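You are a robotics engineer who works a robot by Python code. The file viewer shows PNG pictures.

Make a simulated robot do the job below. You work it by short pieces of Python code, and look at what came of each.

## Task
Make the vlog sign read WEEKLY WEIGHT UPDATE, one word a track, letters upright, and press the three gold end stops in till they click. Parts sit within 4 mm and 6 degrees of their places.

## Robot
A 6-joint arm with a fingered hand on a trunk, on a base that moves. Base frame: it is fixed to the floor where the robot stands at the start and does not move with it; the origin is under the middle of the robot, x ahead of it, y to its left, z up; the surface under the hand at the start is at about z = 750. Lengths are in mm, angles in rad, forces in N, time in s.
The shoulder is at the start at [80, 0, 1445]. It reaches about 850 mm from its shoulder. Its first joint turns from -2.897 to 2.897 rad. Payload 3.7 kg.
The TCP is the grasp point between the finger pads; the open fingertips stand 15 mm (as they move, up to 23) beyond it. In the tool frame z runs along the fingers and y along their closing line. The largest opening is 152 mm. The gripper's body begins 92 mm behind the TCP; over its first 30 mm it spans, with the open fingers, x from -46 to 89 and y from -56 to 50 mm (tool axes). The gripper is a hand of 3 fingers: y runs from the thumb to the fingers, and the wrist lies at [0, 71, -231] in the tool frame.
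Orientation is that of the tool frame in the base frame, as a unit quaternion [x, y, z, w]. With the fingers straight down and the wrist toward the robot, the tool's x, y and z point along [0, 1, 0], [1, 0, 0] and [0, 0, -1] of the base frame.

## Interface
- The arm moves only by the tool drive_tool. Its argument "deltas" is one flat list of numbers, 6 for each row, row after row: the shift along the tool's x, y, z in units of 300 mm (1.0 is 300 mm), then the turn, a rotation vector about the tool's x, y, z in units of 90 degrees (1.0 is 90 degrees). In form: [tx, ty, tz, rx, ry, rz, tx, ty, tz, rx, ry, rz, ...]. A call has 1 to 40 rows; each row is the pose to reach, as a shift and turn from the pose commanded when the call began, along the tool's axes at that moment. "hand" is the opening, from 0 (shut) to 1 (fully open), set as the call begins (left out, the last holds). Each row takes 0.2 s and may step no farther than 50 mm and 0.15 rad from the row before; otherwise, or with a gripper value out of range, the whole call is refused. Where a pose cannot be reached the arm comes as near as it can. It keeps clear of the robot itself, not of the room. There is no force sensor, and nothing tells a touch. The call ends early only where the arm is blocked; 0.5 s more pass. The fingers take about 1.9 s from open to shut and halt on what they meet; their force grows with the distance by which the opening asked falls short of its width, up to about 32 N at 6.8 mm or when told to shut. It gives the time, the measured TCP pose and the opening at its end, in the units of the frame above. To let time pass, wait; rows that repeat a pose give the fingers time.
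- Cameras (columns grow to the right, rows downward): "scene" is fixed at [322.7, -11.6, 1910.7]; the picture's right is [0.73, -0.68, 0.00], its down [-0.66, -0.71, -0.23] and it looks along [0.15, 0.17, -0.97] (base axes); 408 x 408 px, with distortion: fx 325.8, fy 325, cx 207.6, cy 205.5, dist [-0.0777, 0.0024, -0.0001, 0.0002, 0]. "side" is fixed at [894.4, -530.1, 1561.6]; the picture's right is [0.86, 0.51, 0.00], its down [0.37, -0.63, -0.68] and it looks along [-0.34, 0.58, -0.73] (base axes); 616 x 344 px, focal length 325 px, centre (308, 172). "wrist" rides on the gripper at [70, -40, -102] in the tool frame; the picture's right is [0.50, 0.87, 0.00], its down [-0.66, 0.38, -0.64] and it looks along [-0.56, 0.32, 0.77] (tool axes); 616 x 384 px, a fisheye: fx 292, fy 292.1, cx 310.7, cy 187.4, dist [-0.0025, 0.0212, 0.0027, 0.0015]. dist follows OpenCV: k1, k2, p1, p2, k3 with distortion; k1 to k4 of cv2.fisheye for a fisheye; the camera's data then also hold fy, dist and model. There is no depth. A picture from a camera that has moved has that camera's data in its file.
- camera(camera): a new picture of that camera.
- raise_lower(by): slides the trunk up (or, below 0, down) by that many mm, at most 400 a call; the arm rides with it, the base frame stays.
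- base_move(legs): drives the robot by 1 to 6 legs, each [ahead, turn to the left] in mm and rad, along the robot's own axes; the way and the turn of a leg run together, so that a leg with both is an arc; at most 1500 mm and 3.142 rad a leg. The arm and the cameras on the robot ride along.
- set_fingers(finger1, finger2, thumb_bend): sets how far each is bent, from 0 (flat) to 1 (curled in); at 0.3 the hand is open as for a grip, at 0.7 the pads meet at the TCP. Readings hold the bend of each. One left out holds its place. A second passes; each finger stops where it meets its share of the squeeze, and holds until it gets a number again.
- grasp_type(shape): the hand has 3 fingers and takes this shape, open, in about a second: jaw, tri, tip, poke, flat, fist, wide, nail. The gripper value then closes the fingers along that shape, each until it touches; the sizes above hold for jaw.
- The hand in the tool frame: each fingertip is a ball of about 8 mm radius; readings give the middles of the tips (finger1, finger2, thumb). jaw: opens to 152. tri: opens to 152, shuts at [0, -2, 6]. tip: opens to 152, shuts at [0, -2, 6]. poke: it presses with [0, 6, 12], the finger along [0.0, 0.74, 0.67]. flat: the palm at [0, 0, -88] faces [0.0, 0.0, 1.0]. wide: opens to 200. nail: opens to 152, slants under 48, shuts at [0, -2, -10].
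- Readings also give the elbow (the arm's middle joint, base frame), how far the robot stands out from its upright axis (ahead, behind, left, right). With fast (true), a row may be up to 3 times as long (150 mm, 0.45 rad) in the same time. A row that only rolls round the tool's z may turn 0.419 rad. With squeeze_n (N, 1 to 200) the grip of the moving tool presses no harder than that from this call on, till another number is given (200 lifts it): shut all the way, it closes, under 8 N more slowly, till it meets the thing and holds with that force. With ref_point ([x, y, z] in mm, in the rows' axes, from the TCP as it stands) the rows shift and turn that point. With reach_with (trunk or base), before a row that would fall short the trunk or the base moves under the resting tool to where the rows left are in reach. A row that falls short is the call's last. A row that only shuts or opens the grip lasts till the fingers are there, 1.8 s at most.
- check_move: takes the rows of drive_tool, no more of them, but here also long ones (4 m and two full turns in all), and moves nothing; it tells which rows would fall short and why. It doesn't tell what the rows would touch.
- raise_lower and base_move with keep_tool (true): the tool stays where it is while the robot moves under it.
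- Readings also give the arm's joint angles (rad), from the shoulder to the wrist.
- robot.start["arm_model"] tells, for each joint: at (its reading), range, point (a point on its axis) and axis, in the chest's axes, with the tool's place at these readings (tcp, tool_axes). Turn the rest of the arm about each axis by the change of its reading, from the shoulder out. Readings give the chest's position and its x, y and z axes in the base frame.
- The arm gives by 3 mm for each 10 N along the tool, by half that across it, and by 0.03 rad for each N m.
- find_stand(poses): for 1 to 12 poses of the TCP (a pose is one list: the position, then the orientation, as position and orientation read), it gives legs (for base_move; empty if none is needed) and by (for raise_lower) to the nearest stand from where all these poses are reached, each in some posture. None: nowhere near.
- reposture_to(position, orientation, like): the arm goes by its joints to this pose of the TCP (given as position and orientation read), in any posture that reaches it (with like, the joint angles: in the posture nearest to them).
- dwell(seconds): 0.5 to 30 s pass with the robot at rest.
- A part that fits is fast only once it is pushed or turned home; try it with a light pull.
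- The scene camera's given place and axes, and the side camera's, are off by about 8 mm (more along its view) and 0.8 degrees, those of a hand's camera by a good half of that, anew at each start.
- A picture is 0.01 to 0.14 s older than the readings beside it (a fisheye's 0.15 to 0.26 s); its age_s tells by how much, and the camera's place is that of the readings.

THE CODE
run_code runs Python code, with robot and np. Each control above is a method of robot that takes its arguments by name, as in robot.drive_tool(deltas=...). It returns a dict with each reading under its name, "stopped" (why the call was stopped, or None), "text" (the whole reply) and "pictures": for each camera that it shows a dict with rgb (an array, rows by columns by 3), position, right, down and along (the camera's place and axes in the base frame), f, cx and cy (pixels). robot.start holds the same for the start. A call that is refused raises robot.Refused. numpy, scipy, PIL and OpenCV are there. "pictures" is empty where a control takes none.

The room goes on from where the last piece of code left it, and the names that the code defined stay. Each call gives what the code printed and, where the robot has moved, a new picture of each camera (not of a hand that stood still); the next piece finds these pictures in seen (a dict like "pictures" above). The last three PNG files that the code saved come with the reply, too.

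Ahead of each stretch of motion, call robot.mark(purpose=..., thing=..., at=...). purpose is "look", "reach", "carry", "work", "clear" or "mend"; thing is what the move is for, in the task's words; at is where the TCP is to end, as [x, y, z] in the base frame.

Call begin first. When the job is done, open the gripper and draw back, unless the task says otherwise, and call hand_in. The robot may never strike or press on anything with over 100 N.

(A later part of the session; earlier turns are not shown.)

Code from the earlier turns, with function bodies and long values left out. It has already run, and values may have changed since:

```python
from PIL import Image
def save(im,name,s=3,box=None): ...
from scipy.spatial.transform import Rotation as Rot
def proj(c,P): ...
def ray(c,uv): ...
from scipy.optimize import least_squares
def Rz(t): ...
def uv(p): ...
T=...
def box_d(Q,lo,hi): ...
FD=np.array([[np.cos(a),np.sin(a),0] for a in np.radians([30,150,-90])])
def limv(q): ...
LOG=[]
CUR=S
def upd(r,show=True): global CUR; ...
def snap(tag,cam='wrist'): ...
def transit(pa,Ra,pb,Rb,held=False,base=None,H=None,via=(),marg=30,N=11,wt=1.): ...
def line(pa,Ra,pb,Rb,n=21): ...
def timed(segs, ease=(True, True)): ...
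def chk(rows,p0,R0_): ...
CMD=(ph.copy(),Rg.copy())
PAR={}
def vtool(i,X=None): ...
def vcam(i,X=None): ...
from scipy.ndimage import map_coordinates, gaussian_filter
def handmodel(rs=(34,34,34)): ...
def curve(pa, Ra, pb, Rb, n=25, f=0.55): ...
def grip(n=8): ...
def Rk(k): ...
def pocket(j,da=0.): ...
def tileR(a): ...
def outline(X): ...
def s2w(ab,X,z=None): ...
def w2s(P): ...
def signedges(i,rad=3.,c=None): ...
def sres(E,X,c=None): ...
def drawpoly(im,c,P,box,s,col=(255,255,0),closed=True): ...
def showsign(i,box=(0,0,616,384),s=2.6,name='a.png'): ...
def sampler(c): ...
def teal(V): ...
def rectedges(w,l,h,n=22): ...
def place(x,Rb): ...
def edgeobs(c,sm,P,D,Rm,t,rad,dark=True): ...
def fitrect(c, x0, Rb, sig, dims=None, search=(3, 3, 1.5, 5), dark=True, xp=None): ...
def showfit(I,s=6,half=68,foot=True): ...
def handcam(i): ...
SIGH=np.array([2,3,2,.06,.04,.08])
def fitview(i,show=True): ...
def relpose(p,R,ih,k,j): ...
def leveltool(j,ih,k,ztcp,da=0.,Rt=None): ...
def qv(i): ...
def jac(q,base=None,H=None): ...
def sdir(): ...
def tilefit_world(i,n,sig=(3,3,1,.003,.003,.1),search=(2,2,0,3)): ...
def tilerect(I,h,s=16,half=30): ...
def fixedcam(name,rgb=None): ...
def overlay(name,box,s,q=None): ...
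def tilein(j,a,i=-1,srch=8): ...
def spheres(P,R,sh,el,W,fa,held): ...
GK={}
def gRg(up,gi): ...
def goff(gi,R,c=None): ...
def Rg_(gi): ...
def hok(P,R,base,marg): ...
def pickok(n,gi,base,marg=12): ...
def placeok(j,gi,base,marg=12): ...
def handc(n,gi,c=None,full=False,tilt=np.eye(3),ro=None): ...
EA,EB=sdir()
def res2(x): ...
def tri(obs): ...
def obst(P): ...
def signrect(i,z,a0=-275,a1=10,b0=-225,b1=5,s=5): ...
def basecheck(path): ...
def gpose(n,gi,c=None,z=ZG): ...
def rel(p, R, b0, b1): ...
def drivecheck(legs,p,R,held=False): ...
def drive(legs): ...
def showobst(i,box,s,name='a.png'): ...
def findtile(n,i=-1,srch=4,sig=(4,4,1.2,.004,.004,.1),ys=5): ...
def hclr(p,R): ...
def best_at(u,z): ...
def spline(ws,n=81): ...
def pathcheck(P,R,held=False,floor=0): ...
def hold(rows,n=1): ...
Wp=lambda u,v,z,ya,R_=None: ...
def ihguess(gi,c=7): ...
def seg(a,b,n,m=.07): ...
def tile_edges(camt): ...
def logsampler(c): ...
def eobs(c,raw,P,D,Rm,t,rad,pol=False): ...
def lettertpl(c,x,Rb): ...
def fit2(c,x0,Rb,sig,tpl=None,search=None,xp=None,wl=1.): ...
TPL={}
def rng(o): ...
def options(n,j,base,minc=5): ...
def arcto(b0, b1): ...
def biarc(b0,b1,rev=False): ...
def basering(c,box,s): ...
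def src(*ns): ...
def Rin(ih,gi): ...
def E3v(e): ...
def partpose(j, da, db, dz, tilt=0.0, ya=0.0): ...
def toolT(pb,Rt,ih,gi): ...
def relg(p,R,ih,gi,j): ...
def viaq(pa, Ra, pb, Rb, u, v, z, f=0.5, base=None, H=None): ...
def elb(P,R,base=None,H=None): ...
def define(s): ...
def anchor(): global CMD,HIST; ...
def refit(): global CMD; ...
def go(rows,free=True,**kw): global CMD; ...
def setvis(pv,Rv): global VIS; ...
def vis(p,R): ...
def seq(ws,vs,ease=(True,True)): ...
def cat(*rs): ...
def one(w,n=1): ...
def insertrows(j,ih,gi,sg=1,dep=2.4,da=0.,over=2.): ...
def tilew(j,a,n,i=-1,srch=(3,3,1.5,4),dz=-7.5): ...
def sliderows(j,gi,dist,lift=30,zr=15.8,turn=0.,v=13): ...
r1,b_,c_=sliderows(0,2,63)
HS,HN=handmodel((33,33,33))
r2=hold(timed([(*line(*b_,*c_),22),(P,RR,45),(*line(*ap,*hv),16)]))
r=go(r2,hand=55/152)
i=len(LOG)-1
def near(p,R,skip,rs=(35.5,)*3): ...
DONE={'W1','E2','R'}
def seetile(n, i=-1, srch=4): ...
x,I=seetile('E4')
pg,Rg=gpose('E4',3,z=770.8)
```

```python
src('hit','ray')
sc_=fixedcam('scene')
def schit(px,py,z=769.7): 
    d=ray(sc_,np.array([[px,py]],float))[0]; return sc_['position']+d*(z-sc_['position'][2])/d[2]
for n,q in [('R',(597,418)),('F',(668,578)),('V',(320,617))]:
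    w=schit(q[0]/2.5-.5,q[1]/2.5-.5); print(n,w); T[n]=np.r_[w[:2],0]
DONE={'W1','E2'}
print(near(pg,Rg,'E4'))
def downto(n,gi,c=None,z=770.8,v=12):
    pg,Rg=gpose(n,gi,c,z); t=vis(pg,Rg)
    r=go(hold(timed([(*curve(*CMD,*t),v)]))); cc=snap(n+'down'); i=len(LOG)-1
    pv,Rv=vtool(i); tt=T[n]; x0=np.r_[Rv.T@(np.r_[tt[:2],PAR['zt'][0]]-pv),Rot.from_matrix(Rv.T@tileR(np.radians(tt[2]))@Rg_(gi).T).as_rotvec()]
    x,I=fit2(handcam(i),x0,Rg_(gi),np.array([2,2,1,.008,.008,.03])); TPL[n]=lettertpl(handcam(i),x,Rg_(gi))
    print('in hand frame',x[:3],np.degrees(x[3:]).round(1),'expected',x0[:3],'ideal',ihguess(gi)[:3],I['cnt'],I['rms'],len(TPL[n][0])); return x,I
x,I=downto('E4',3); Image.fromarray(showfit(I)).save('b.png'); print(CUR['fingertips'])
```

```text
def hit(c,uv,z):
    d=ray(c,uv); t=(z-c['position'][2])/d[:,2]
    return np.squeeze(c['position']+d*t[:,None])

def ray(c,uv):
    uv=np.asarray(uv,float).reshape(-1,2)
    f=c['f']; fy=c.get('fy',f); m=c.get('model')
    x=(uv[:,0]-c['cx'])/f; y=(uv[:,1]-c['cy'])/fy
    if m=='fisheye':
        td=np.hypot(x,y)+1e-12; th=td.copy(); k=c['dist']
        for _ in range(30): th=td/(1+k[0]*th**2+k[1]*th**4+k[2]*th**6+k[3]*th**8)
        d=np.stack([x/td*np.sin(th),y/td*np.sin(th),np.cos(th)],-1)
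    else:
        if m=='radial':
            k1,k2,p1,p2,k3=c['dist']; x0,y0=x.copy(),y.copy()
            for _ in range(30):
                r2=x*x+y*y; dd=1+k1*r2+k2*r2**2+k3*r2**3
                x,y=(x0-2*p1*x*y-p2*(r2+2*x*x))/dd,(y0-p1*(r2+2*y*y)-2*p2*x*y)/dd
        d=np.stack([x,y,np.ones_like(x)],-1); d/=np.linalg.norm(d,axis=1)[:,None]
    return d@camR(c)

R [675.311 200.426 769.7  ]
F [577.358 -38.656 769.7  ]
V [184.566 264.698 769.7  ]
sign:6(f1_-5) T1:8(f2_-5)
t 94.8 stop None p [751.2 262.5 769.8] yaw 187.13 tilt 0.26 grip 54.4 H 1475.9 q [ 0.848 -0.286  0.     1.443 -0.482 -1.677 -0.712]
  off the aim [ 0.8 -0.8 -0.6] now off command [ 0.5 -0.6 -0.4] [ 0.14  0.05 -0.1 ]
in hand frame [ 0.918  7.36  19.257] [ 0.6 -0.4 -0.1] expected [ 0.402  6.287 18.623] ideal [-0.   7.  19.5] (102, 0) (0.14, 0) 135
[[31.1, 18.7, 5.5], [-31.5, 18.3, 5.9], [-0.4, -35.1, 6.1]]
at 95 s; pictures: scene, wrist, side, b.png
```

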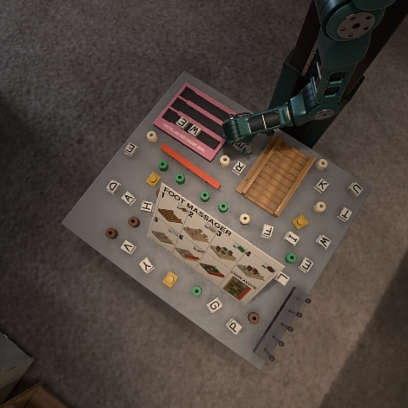

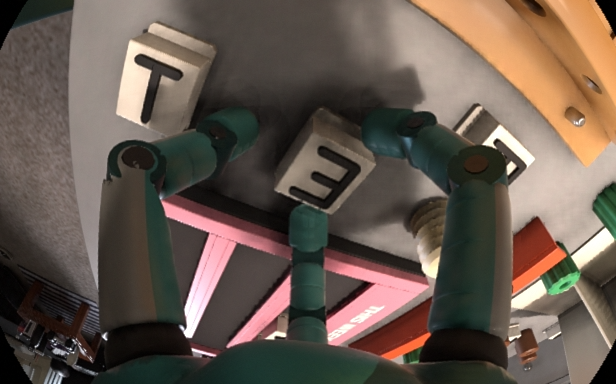

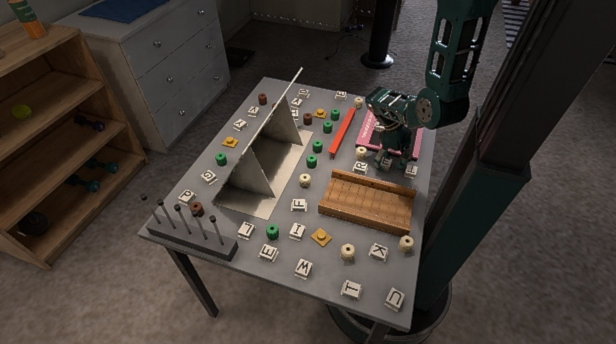

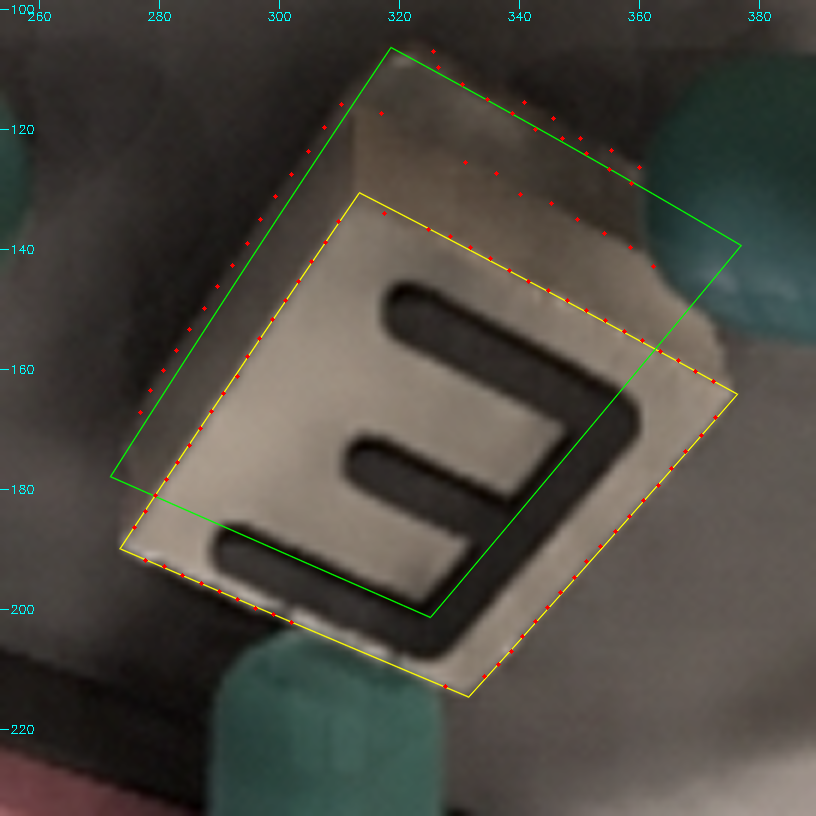

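```python
def inh(n,gi,x0,i=-1,search=(4,4,1.5,4)):
    x,I=fit2(handcam(i),x0,Rg_(gi),SIGH,TPL[n],search=search); print('held:',x[:3],np.degrees(x[3:]).round(1),I['cnt'],I['rms']); return x,I
r=grip(8); c=snap('E4grip'); IH,I=inh('E4',3,np.r_[x[:3]-[0,0,1.5],0,0,0]); Image.fromarray(showfit(I)).save('b.png')
```

```text
t 96.7 stop None p [751.4 262.3 770. ] yaw 187.13 tilt 0.32 grip 27.6 H 1475.9 q [ 0.848 -0.286  0.     1.445 -0.482 -1.679 -0.712]
tips [[24.3, 14.8, 4.4], [-24.9, 13.5, 5.5], [0.2, -11.7, 5.0]] [0.59, 0.59, 0.67]
held: [ 0.83  10.429 17.396] [ 3.2 -0.2 -0. ] (73, 135) (0.25, 0.18)
at 97 s; pictures: scene, wrist, side, b.png
```

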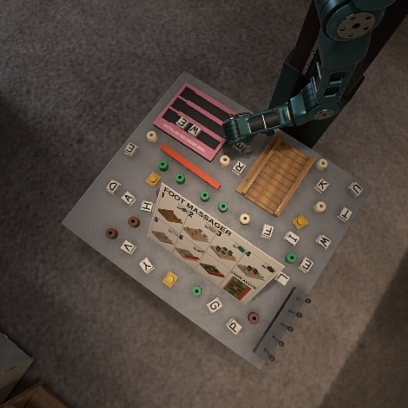

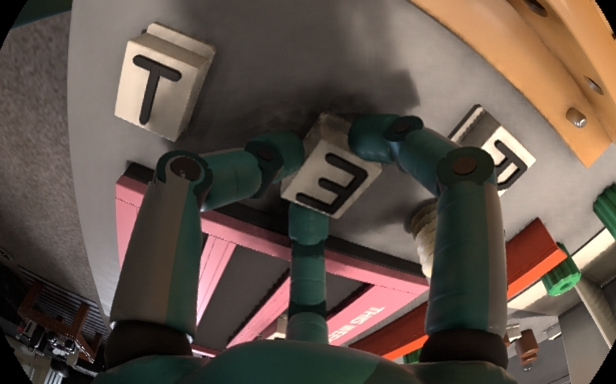

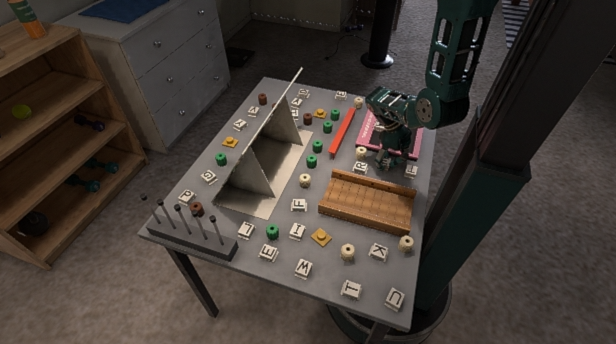

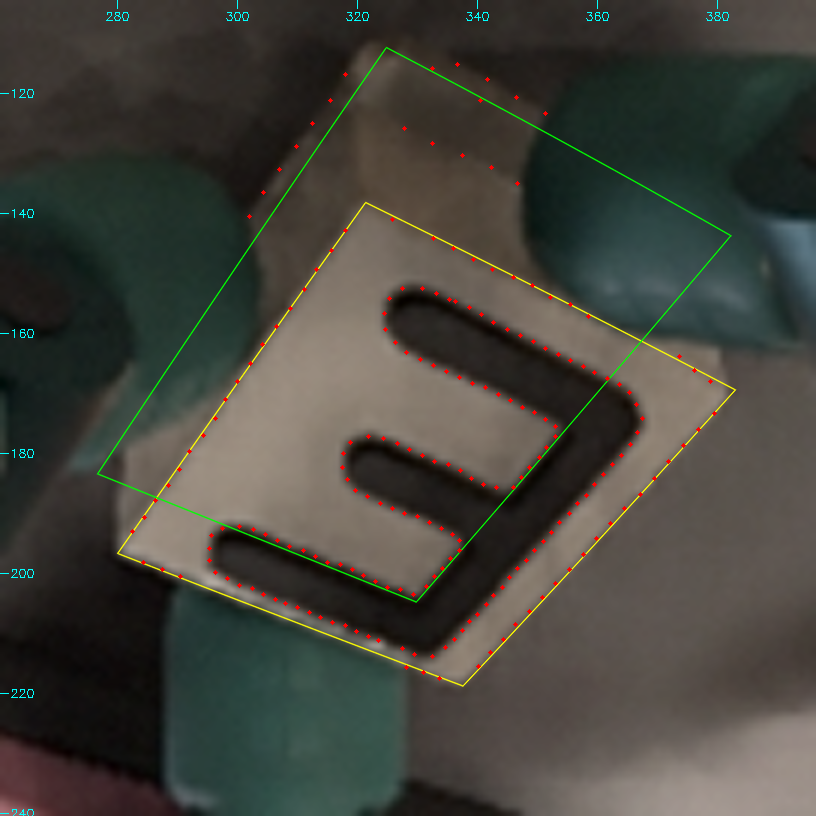

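```python
def closedmodel():
    global HS,HN
    HS,HN=handmodel([float(np.hypot(*t[:2])) for t in CUR['fingertips']])
def show(rows,k=1):
    e,q=elb(*rows); print(np.c_[uv(rows[0][:,:2]),rows[0][:,2],e[:,:2],np.degrees(np.arccos(-rows[1][:,2,2])),limv(q)*100,q[:,6]*100].round(0).astype(int)[::k])
def carryrows(j,gi,ih,sg=1,lift=45,via=(),marg=35,up=30,hz=12):
    closedmodel(); p,R=CMD; a=(p+[0,0,lift],R); h=toolT(*partpose(j,0,1.6*sg,hz,7*sg),ih,gi); b=(h[0]+[0,0,up],h[1])
    vv=[viaq(*a,*b,*v) for v in via]
    P,RR=transit(*a,*b,held=True,via=vv,marg=marg)
    return hold(timed([(*line(p,R,*a),18),(P,RR,45),(*line(*b,*h),14)]))
rows=carryrows(0,3,IH); chk(rows,*CMD); show(rows)
```

```text
transit: clearance [12. 32. 41. 45. 47. 48. 49. 49. 48. 42. 25.] min 12 max tilt 7 z [815. 844. 850. 853. 852. 831.] q6 -0.80>-2.89 lim 0.11
20 rows; every row is in reach
fingertips at the last pose, as now bent (base frame): [[658.0, 538.0, 793.0], [609.0, 529.0, 798.0], [629.0, 558.0, 795.0]]
[[ 634  504  783   35   52    0   29  -74]
 [ 634  504  800   30   57    0   23  -77]
 [ 634  505  816   26   61    0   18  -81]
 [ 630  521  827   31   58    0   19  -92]
 [ 625  545  839   39   53    0   23 -109]
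 [ 620  570  845   48   45    0   31 -125]
 [ 616  595  848   57   35    1   40 -140]
 [ 611  619  850   66   24    1   50 -154]
 [ 606  644  851   73   12    1   61 -169]
 [ 602  668  852   80   -1    2   71 -183]
 [ 597  692  853   87  -15    2   81 -198]
 [ 592  716  854   92  -32    3   86 -214]
 [ 587  740  853   96  -50    4   69 -231]
 [ 582  764  852  100  -70    5   51 -249]
 [ 576  785  845  102  -93    6   32 -269]
 [ 571  800  835  104 -113    7   17 -283]
 [ 570  805  825  105 -123    7   12 -289]
 [ 570  805  811  107 -130    7   12 -288]
 [ 570  805  801  108 -137    7   12 -288]
 [ 570  805  801  108 -137    7   12 -288]]
at 97 s; pictures: scene, wrist, side
```

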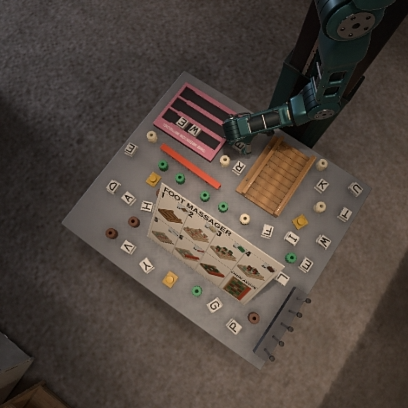

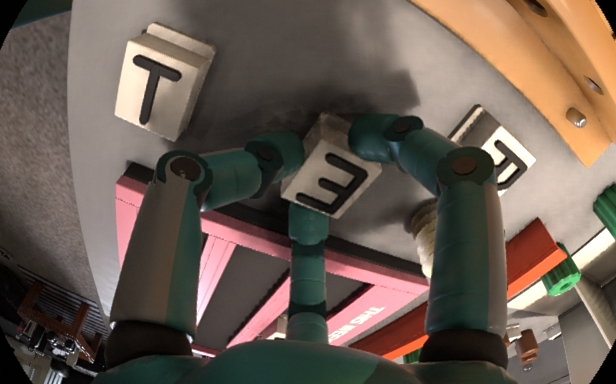

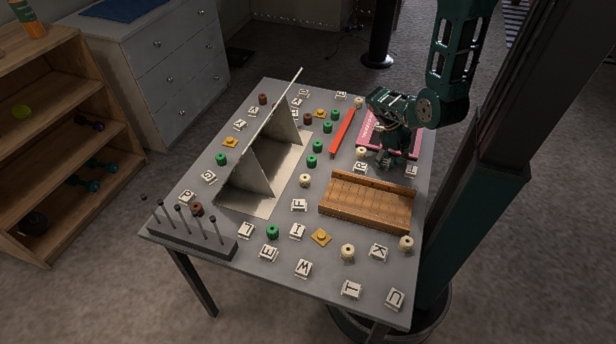

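```python
def look(n,gi,j,tag,search=(2,2,1,2),pic=True):
    global IH
    c=snap(n+tag); i=len(LOG)-1; pv,Rv=fitview(i); x,I=inh(n,gi,IH,search=search); d=relg(pv,Rv,x,gi,j); setvis(pv,Rv); IH=x
    if pic: Image.fromarray(showfit(I,5,80)).save('b.png')
    return d
robot.mark(purpose='carry',thing='letter E',at=[float(x) for x in pocket(0)+[0,0,15]])
r=go(rows); look('E4',3,0,'hov');
```

```text
t 101.2 stop None p [630.9 547.7 800.1] yaw 281.22 tilt 7.16 grip 26.5 H 1475.9 q [ 1.367  0.323  0.     0.867 -0.059 -0.543 -2.864]
  off the aim [-0.3  0.5 -0.7] now off command [-0.2  0.4 -0.4] [ 0.05 -0.3  -0.09]
view 30 339 pts rms 0.29 corr [ 0.276 -1.288 -0.891  0.001 -0.004 -0.001] sd [0.06  0.062 0.126]
held: [ 1.049 11.066 17.469] [ 3.5 -0.3 -0.1] (62, 132) (0.4, 0.22)
part vs pocket: along -1.37 across 0.70 above rim 9.94 | rot about along 6.5 across -0.3 yaw -0.2 | TCP above rim 26.8
at 101 s; pictures: scene, wrist, side, b.png
```

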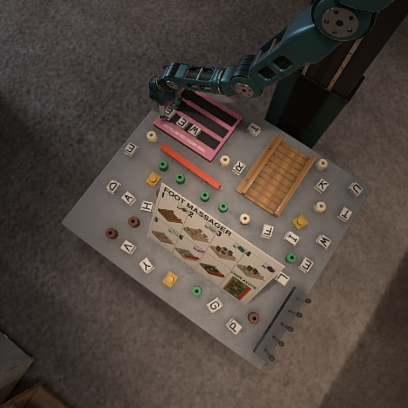

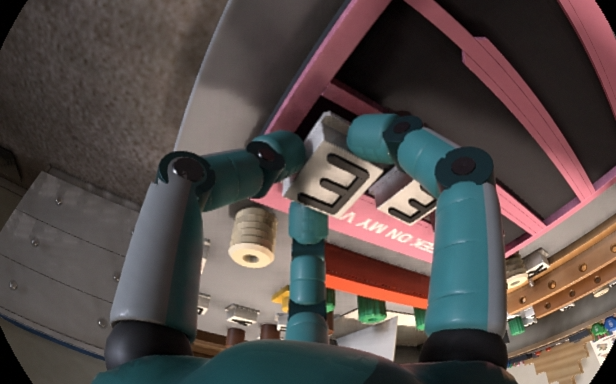

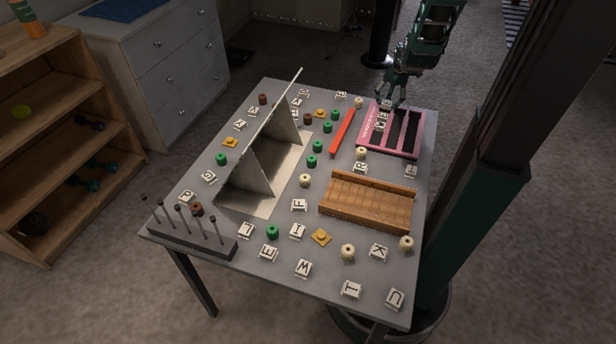

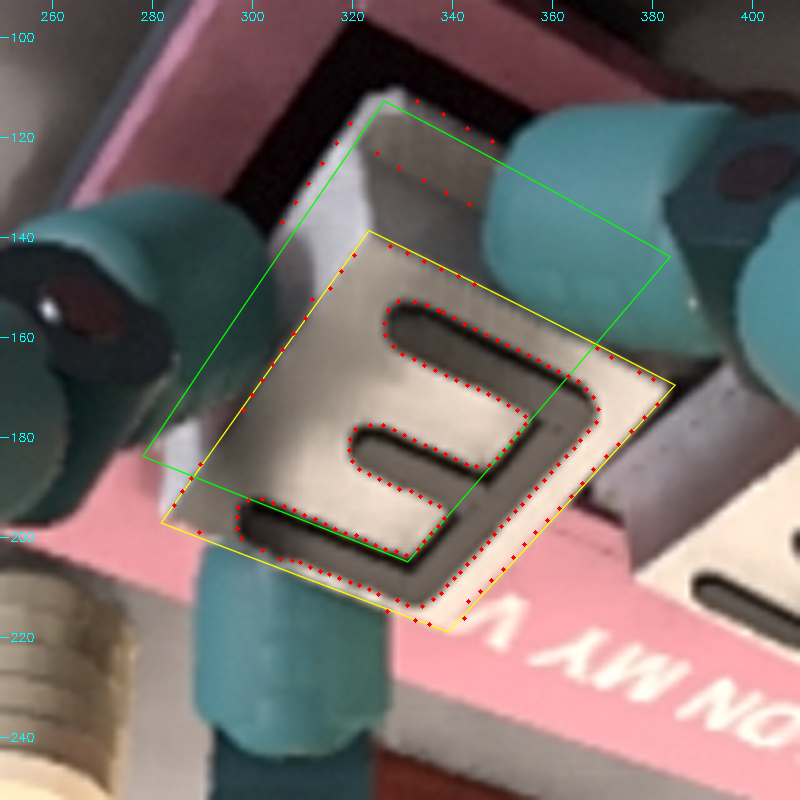

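```python
rows=insertrows(0,IH,3,dep=2.8); r=go(rows,free=False); print(r['fingertips']); look('E4',3,0,'in');
```

```text
t 103.5 stop None p [631.7 548.6 787.7] yaw 281.03 tilt 3.44 grip 27.4 H 1475.9 q [ 1.299  0.389  0.     0.712 -0.321 -0.501 -2.644]
  off the aim [ 1.2 -0.1 -0. ] now off command [ 1.2 -0.1 -0. ] [ 0.04  0.02 -0.11]
[[25.2, 14.2, 5.0], [-25.1, 13.7, 6.3], [0.2, -11.7, 5.0]]
view 31 343 pts rms 0.26 corr [ 0.126 -1.694 -0.849  0.004 -0.001 -0.   ] sd [0.054 0.062 0.109]
held: [ 1.308 10.991 17.072] [ 3.2  0.2 -0.1] (63, 135) (0.36, 0.23)
part vs pocket: along -0.78 across -0.39 above rim -1.26 | rot about along -0.0 across 0.1 yaw 0.1 | TCP above rim 15.2
at 104 s; pictures: scene, wrist, side, b.png
```

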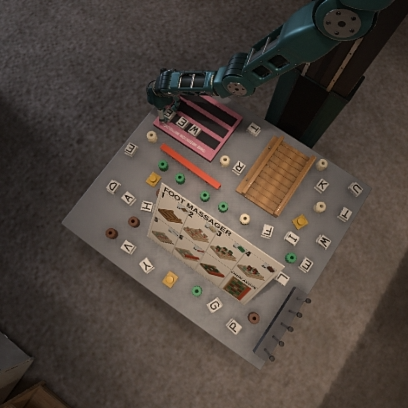

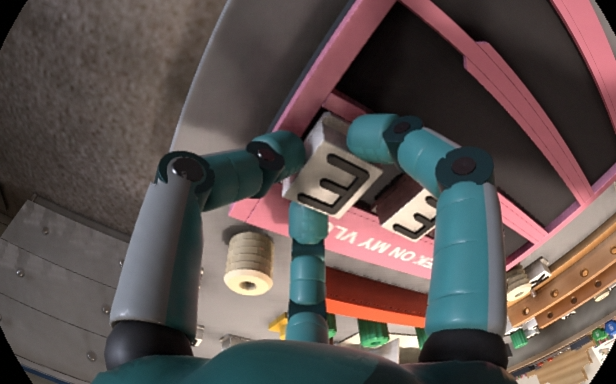

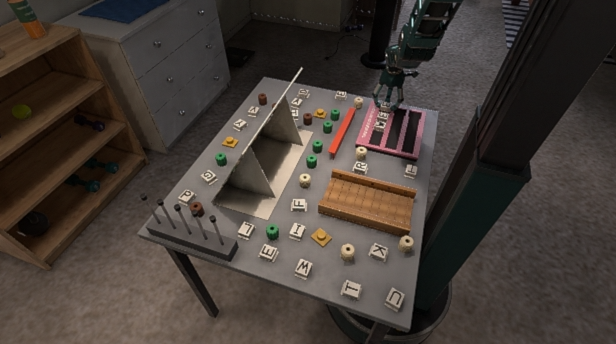

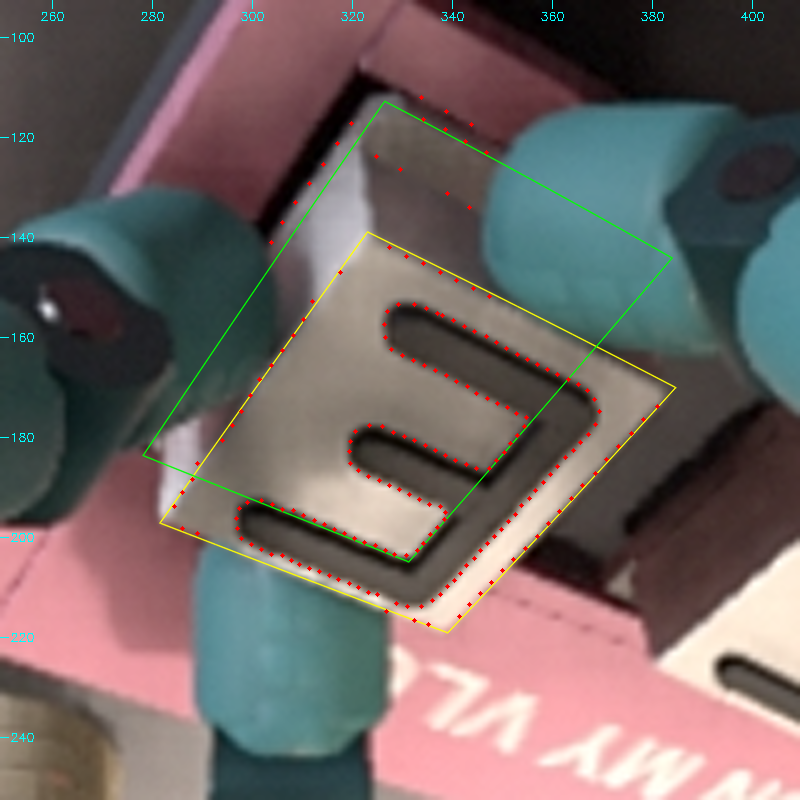

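```python
def release(n,j,op):
    r=go(one(CMD,2),free=False,hand=op/152,squeeze_n=200); print(r['fingertips']); c=snap(n+'rel'); i=len(LOG)-1
    pv,Rv=fitview(i); setvis(pv,Rv); x,I=tilew(j,0,n); Image.fromarray(showfit(I,5,80)).save('b.png'); return x
robot.mark(purpose='work',thing='letter E',at=[float(x) for x in CMD[0]-E3v(EA)*80])
xt=release('E4',0,52)
```

```text
t 105.2 stop None p [631.7 548.7 787.6] yaw 281.03 tilt 3.44 grip 52.2 H 1475.9 q [ 1.3    0.391  0.     0.709 -0.321 -0.499 -2.644]
  off the aim [ 1.2  0.  -0.1] now off command [ 1.2  0.  -0.1] [ 0.04  0.02 -0.11]
[[31.1, 18.5, 5.9], [-29.6, 16.8, 6.5], [0.3, -33.6, 5.4]]
view 32 363 pts rms 0.25 corr [ 0.15  -1.595 -0.924  0.002 -0.001 -0.   ] sd [0.051 0.051 0.099]
E4 in track: along -3.0 across -0.3 z -6.7 rot [ 0.2 -1.   1.8] (97, 135) (0.25, 0.2)
at 105 s; pictures: scene, wrist, side, b.png
```

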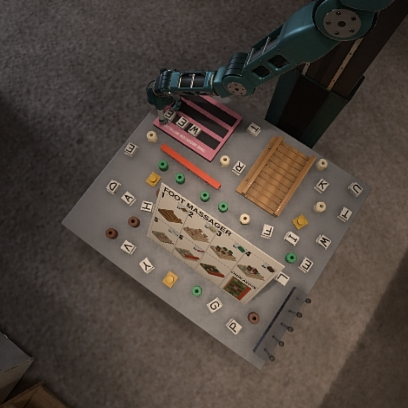

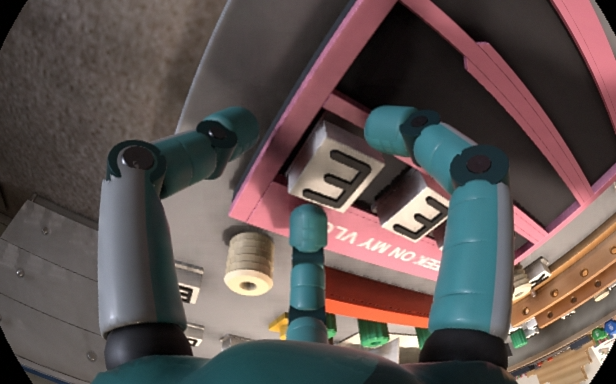

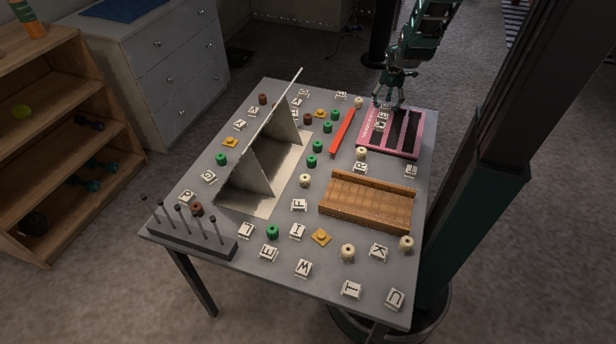

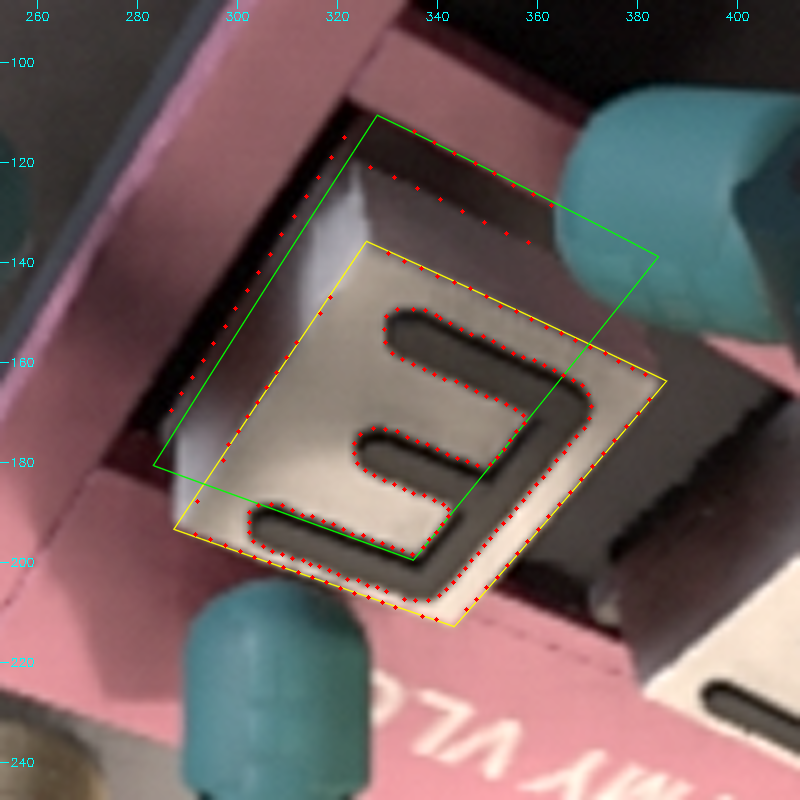

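```python
def slideplan(j,gi,at,zr=16.2,turn=0.):
    p0,R0=CMD; pv=VIS[1]+VIS[0].T@(p0-VIS[2]); Rl=Rz(np.radians(turn))@gRg(np.degrees(PAR['sign'][2]),gi)
    al=((pv+np.array(CUR['fingertips'])@Rl.T)-pocket(j))@E3v(EA); dist=al.max()-(at+24.5); print('fingers along',al.round(1),'slide %.1f'%dist)
    return sliderows(j,gi,dist,zr=zr,turn=turn)
def reachrows(b_,c_,n,gn,via=(),marg=30,hz=30,c=None,up=22):
    global HS,HN
    HS,HN=handmodel((35,35,35)); pg,Rg=gpose(n,gn,c,z=771); hv=(pg+[0,0,hz],Rg); ap=(pg+[0,0,hz+up],Rg)
    P,RR=transit(*c_,*ap,via=[viaq(*c_,*ap,*v) for v in via],marg=marg); print('at grasp:',near(pg,Rg,n))
    return hold(timed([(*line(*b_,*c_),22),(P,RR,45),(*line(*ap,*hv),16)])),pg
DONE.add('E4')
r1,b_,c_=slideplan(0,3,-62)
for g_ in (2,3): print(g_,near(*gpose('K',g_,z=771),'K'))
r2,pg=reachrows(b_,c_,'K',2,via=[(430,385,870)],hz=45,up=25); chk(cat(r1,r2),*CMD); show(r2)
```

```text
fingers along [-7.1 -5.4 45. ] slide 82.5
2 wood:18(f0_-44)
3 roll:11(f1_-30)
transit: clearance [23. 39. 39. 32. 30. 31. 30. 30. 31. 35. 44.] min 23 max tilt 14 z [819. 841. 842. 842. 841. 841.] q6 -2.62>-1.97 lim 0.34
at grasp: wood:18(f0_-44)
33 rows; every row is in reach
fingertips at the last pose, as now bent (base frame): [[836.0, -34.0, 810.0], [889.0, -63.0, 810.0], [839.0, -93.0, 810.0]]
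[[ 570  725  804   96  -41    0   41 -259]
 [ 567  720  821   92  -31    0   37 -263]
 [ 552  689  830   84   -7    2   35 -265]
 [ 534  648  839   69   17    3   35 -265]
 [ 518  607  841   51   30    5   39 -262]
 [ 502  566  841   34   33    7   44 -256]
 [ 489  525  842   21   26    9   50 -250]
 [ 479  485  842   15   14   11   55 -245]
 [ 474  447  842   14    1   12   60 -240]
 [ 474  409  842   14  -12   13   64 -236]
 [ 480  375  842   14  -25   14   68 -232]
 [ 491  344  842   14  -39   13   72 -228]
 [ 507  317  842   14  -55   12   76 -224]
 [ 525  294  842   17  -73   10   74 -219]
 [ 544  273  842   26  -89    9   72 -214]
 [ 566  252  841   41 -100    7   72 -208]
 [ 588  232  841   59 -106    5   72 -203]
 [ 612  213  841   76 -104    4   73 -199]
 [ 635  194  841   90  -97    2   75 -196]
 [ 658  175  841   99  -86    1   77 -196]
 [ 674  165  841  103  -78    0   79 -197]
 [ 675  163  828  103  -73    0   82 -193]
 [ 675  163  816  101  -70    0   84 -190]
 [ 675  163  816  101  -70    0   84 -190]]
at 105 s; pictures: scene, wrist, side
```

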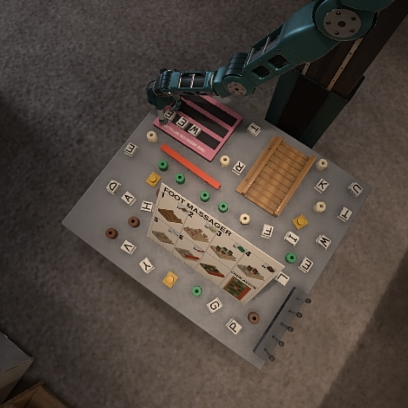

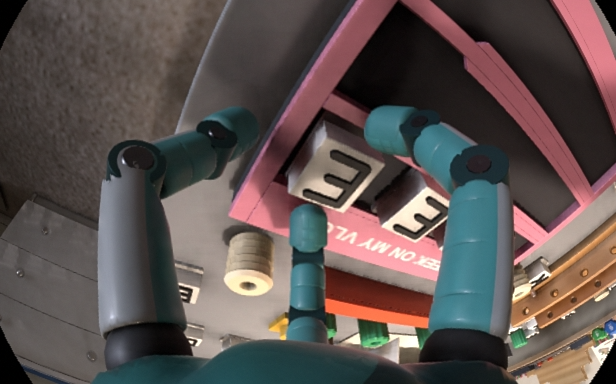

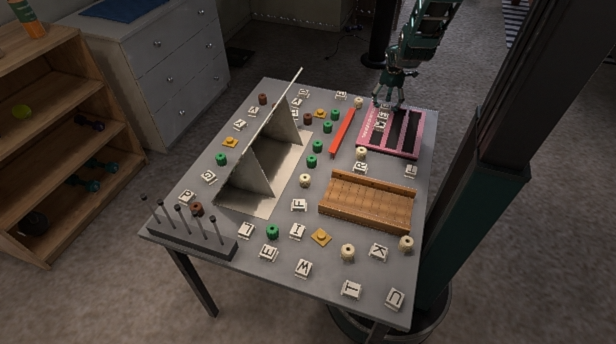

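```python
def slid(n,j,at,r1):
    r=go(r1,free=False); print(r['fingertips']); c=snap(n+'slid'); i=len(LOG)-1
    pv,Rv=fitview(i); x,I=tilew(j,at,n,srch=(4,6,1.5,4)); S=tileR(PAR['sign'][2]); d=S.T@(x[:3]-pocket(j)); ok=(abs(d[0]-at)<6) and d[2]<-5 and not r['stopped']
    save(c['rgb'],'c.png',1.5); return ok
if slid('E4',0,-62,r1):
    robot.mark(purpose='reach',thing='letter K',at=[float(x) for x in pg])
    r=go(r2,hand=50/152); c=snap('Khov'); x,I=seetile('K'); Image.fromarray(showfit(I,5,60)).save('b.png'); showobst(len(LOG)-1,(0,0,616,384),2)
    print(near(*gpose('K',2,z=770.8),'K',(33,)*3))
```

```text
t 107.1 stop None p [647.6 467.  787.6] yaw 281.02 tilt 0.41 grip 52.2 H 1475.9 q [ 1.21   0.047  0.     1.203 -0.391 -0.625 -2.546]
  off the aim [ 1.2 -0.8 -1.5] now off command [ 1.2 -0.8 -1.5] [-0.23 -0.24 -0.11]
[[28.7, 17.2, 5.8], [-29.1, 17.2, 5.8], [0.3, -33.6, 5.4]]
view 33 359 pts rms 0.20 corr [-1.059  3.415  0.071  0.006 -0.001 -0.001] sd [0.046 0.093 0.079]
E4 in track: along -57.2 across 1.1 z -8.2 rot [ 1.5 -1.8 -2.2] (79, 135) (0.31, 0.16)
t 112.4 stop None p [855.1 -65.1 816.5] yaw 61.87 tilt 0.11 grip 50.5 H 1475.9 q [-1.871 -0.318  0.     1.665 -0.674 -1.023 -1.902]
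  off the aim [-0.3 -1.6  0.5] now off command [-0.1 -1.4  0.4] [ 0.04  0.09 -0.1 ]
K at [849.676 -64.173 751.795] up 4.8 moved [ 0.276 -0.473] [ 0  8 22  8] rms 0.20
   all edges [849.623 -64.307 751.683] up 4.5 (96, 0) (0.14, 0)
wood:19(f0_-44)
at 112 s; pictures: scene, wrist, side, c.png, b.png, a.png
```

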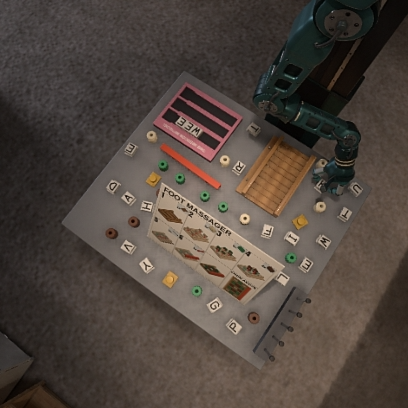

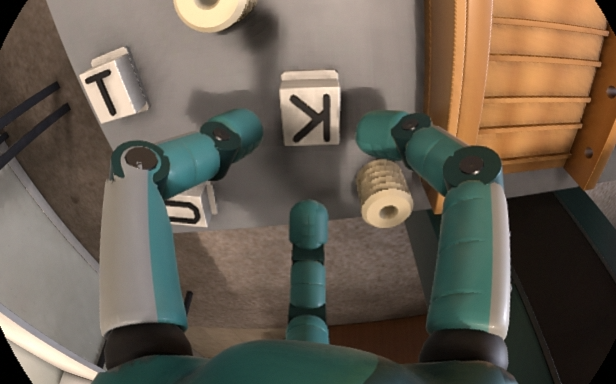

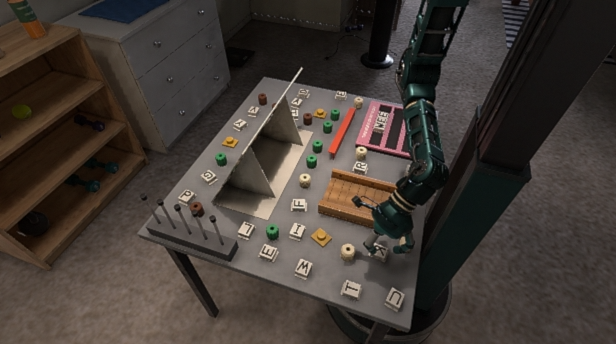

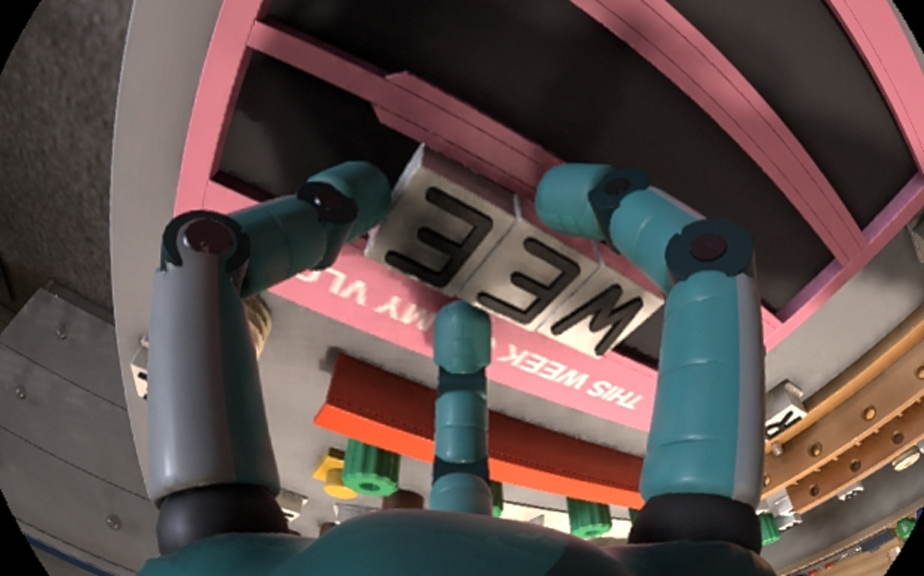

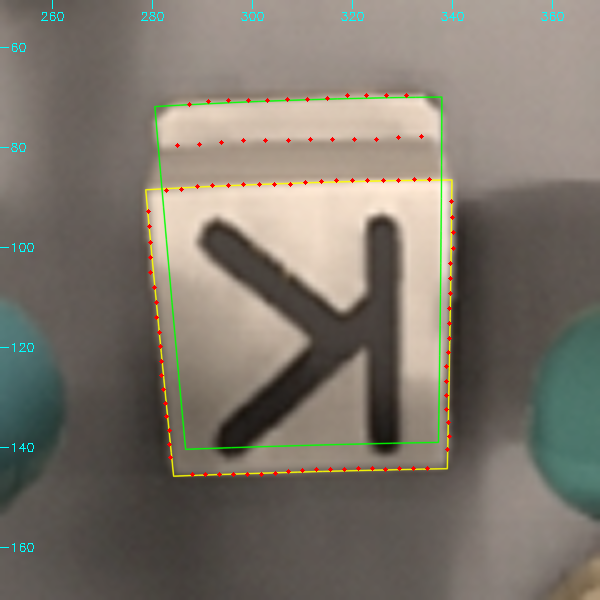

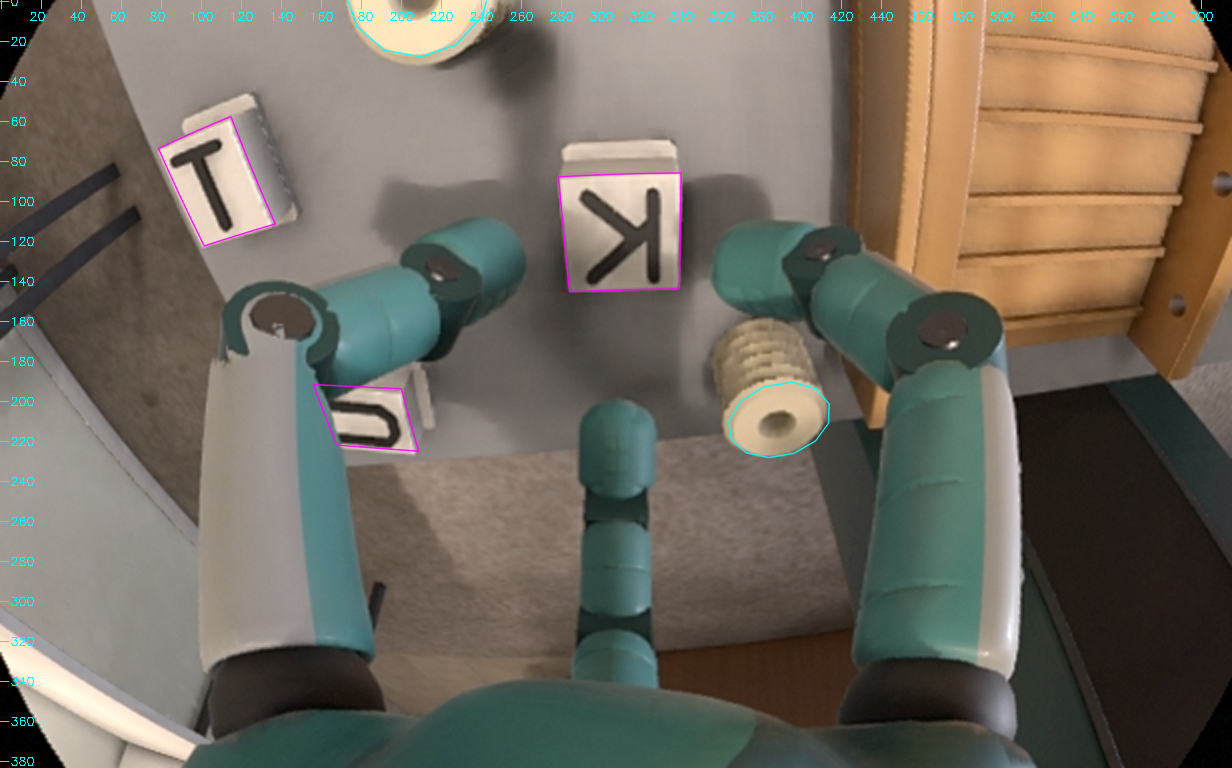

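```python
S0=robot.start['pictures']['scene']['rgb']
def pinkness(im): im=im.astype(np.float32); return np.clip((im[...,0]-im[...,1])/(im.sum(2)/3+10),0,.6)*((im[...,2]>im[...,1]*1.0))
def signshift(rgb=None,pic=False):
    rgb=robot.camera(camera='scene')['pictures']['scene']['rgb'] if rgb is None else rgb
    c0=fixedcam('scene',S0); c1=fixedcam('scene',rgb); A,B=np.meshgrid(np.arange(-290,20,1.5),np.arange(-235,15,1.5))
    W0=loc0(A.ravel(),B.ravel()); red=lambda im:gaussian_filter((im[...,0].astype(float)-im[...,1])/(im.astype(float).mean(2)+15),.7)
    a0=red(S0); a1=red(rgb); sm=lambda a,q:map_coordinates(a,[q[:,1],q[:,0]],order=1)
    v0=sm(a0,proj(c0,W0)); cen=W0.mean(0)
    def f(x): return sm(a1,proj(c1,(W0-cen)@Rz(x[2]/150).T+cen+[x[0],x[1],0]))-v0*x[3]
    o=least_squares(f,[0,0,0,1],loss='cauchy',f_scale=.06,diff_step=None); print('sign shift since start: along %.1f across %.1f turn %.2f deg'%(o.x[:2]@EA[:2],o.x[:2]@EB[:2],np.degrees(o.x[2]/150))); return o.x
SIGN0=PAR['sign'].copy()
def loc0(a,b): return np.c_[SIGN0[0]+a*np.sin(SIGN0[2])+b*np.cos(SIGN0[2]),SIGN0[1]-a*np.cos(SIGN0[2])+b*np.sin(SIGN0[2]),np.full(len(a),772.)]
x=signshift(seen['scene']['rgb']); x=signshift()
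save(np.hstack([S0[70:175,140:255],seen['scene']['rgb'][70:175,140:255]]),'a.png',6)
```

```text
sign shift since start: along 0.0 across 0.0 turn 0.00 deg
sign shift since start: along -0.0 across 0.0 turn -0.01 deg
at 112 s; pictures: a.png
```

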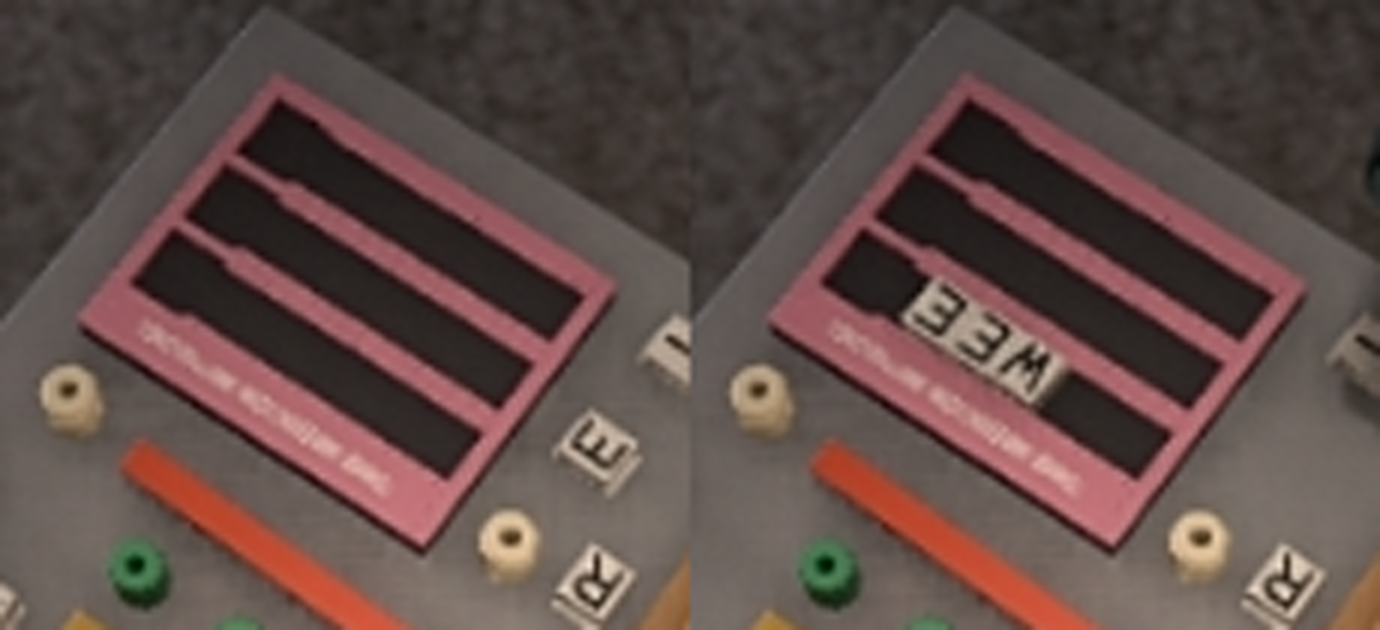

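```python
def pick(n,gi,c=None,z=770.8,tol=2.8):
    global IH
    x,I=downto(n,gi,c,z); im=showfit(I,4,70); m,k=GK[gi]; e=x[:3]-ihguess(gi,(7 if k%2==0 else 6) if c is None else c)[:3]
    if np.abs(e[:2]).max()>tol or abs(e[2])>2.2 or CUR['stopped']: print('OFF',e); Image.fromarray(im).save('b.png'); return False
    r=grip(8); snap(n+'grip'); IH,I=inh(n,gi,np.r_[x[:3]-FD[m]*2-[0,0,1.5],0,0,0]); Image.fromarray(np.hstack([im,showfit(I,4,70)])).save('b.png'); DONE.add(n); return True
if pick('K',2):
    rows=carryrows(0,2,IH,lift=55,via=[(430,385,870)]); chk(rows,*CMD); show(rows,2)
```

```text
t 113.8 stop None p [854.5 -62.9 769.9] yaw 64.59 tilt 0.11 grip 50.5 H 1475.9 q [-1.864 -0.272  0.     1.436 -0.75  -0.848 -1.801]
  off the aim [-1.2  0.2 -0.2] now off command [-1.   0.2 -0.2] [-0.1   0.08 -0.08]
in hand frame [ 4.415 -4.12  18.748] [-0.6 -0.1  0.1] expected [ 4.219 -3.349 19.795] ideal [ 6.062 -3.5   19.5  ] (95, 0) (0.14, 0) 110
t 114.9 stop None p [854.4 -62.7 770. ] yaw 64.59 tilt 0.11 grip 36.3 H 1475.9 q [-1.864 -0.272  0.     1.438 -0.75  -0.848 -1.801]
tips [[26.1, 15.3, 6.5], [-19.2, 11.0, 6.3], [-0.1, -27.2, 5.8]] [0.59, 0.63, 0.61]
held: [ 5.406 -1.542 18.798] [ 0.2 -0.3 -0.8] (83, 110) (0.16, 0.11)
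transit: clearance [22. 35. 38. 36. 35. 36. 35. 36. 44. 44. 27.] min 22 max tilt 13 z [825. 852. 854. 853. 851. 833.] q6 -1.98>-2.04 lim 0.67
31 rows; every row is in reach
fingertips at the last pose, as now bent (base frame): [[647.0, 514.0, 795.0], [607.0, 533.0, 799.0], [637.0, 562.0, 795.0]]
[[ 676  164  784   98  -60    0   87 -185]
 [ 676  164  819  102  -74    0   82 -196]
 [ 652  178  835   97  -87    1   79 -196]
 [ 613  209  848   79 -102    4   71 -196]
 [ 575  243  852   52 -103    6   68 -199]
 [ 541  280  854   27  -88    8   69 -203]
 [ 511  320  854   15  -61   11   69 -207]
 [ 488  368  854   14  -34   13   67 -210]
 [ 477  428  854   14  -11   12   71 -213]
 [ 481  495  853   19   11   10   79 -216]
 [ 493  567  851   43   21    6   80 -221]
 [ 513  643  851   77    3    3   78 -222]
 [ 538  722  848  105  -46    2   82 -218]
 [ 562  787  835  117 -105    6   94 -206]
 [ 566  796  814  120 -123    7   95 -198]
 [ 566  796  803  122 -129    7   88 -194]]
at 115 s; pictures: scene, wrist, side, b.png
```

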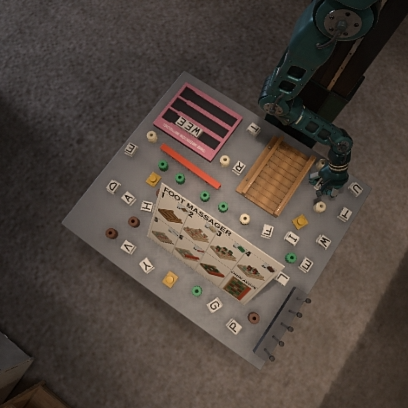

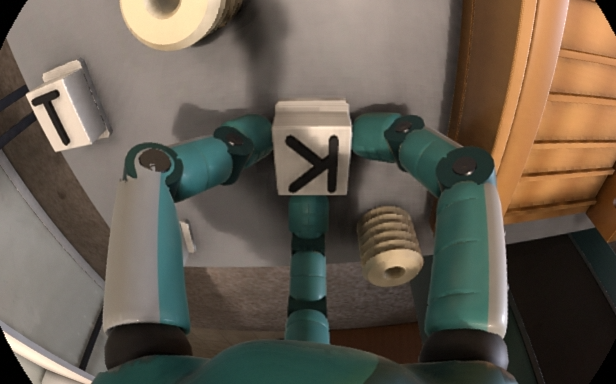

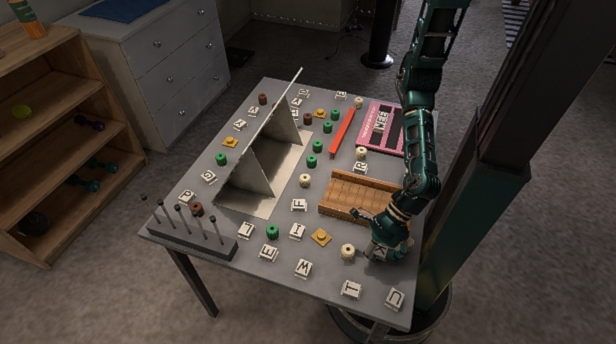

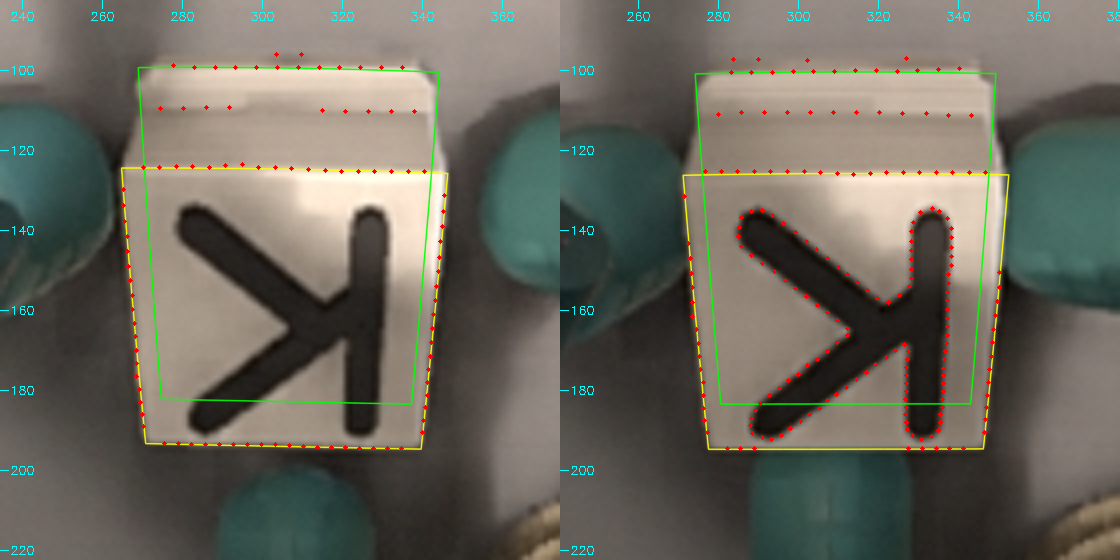

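```python
r=upd(robot.dwell(seconds=.5)); print(r['fingertips'],r['bend']); snap('Kgrip2'); IH,I=inh('K',2,IH)
```

```text
t 115.4 stop None p [854.4 -62.7 770. ] yaw 64.59 tilt 0.11 grip 33.3 H 1475.9 q [-1.864 -0.272  0.     1.438 -0.75  -0.848 -1.801]
[[26.1, 15.3, 6.5], [-13.9, 7.8, 6.2], [-0.1, -27.2, 5.8]] [0.59, 0.66, 0.61]
held: [ 8.366 -3.055 18.895] [-0.3 -0.4 -0.7] (80, 110) (0.15, 0.15)
at 115 s; pictures: scene, wrist, side
```

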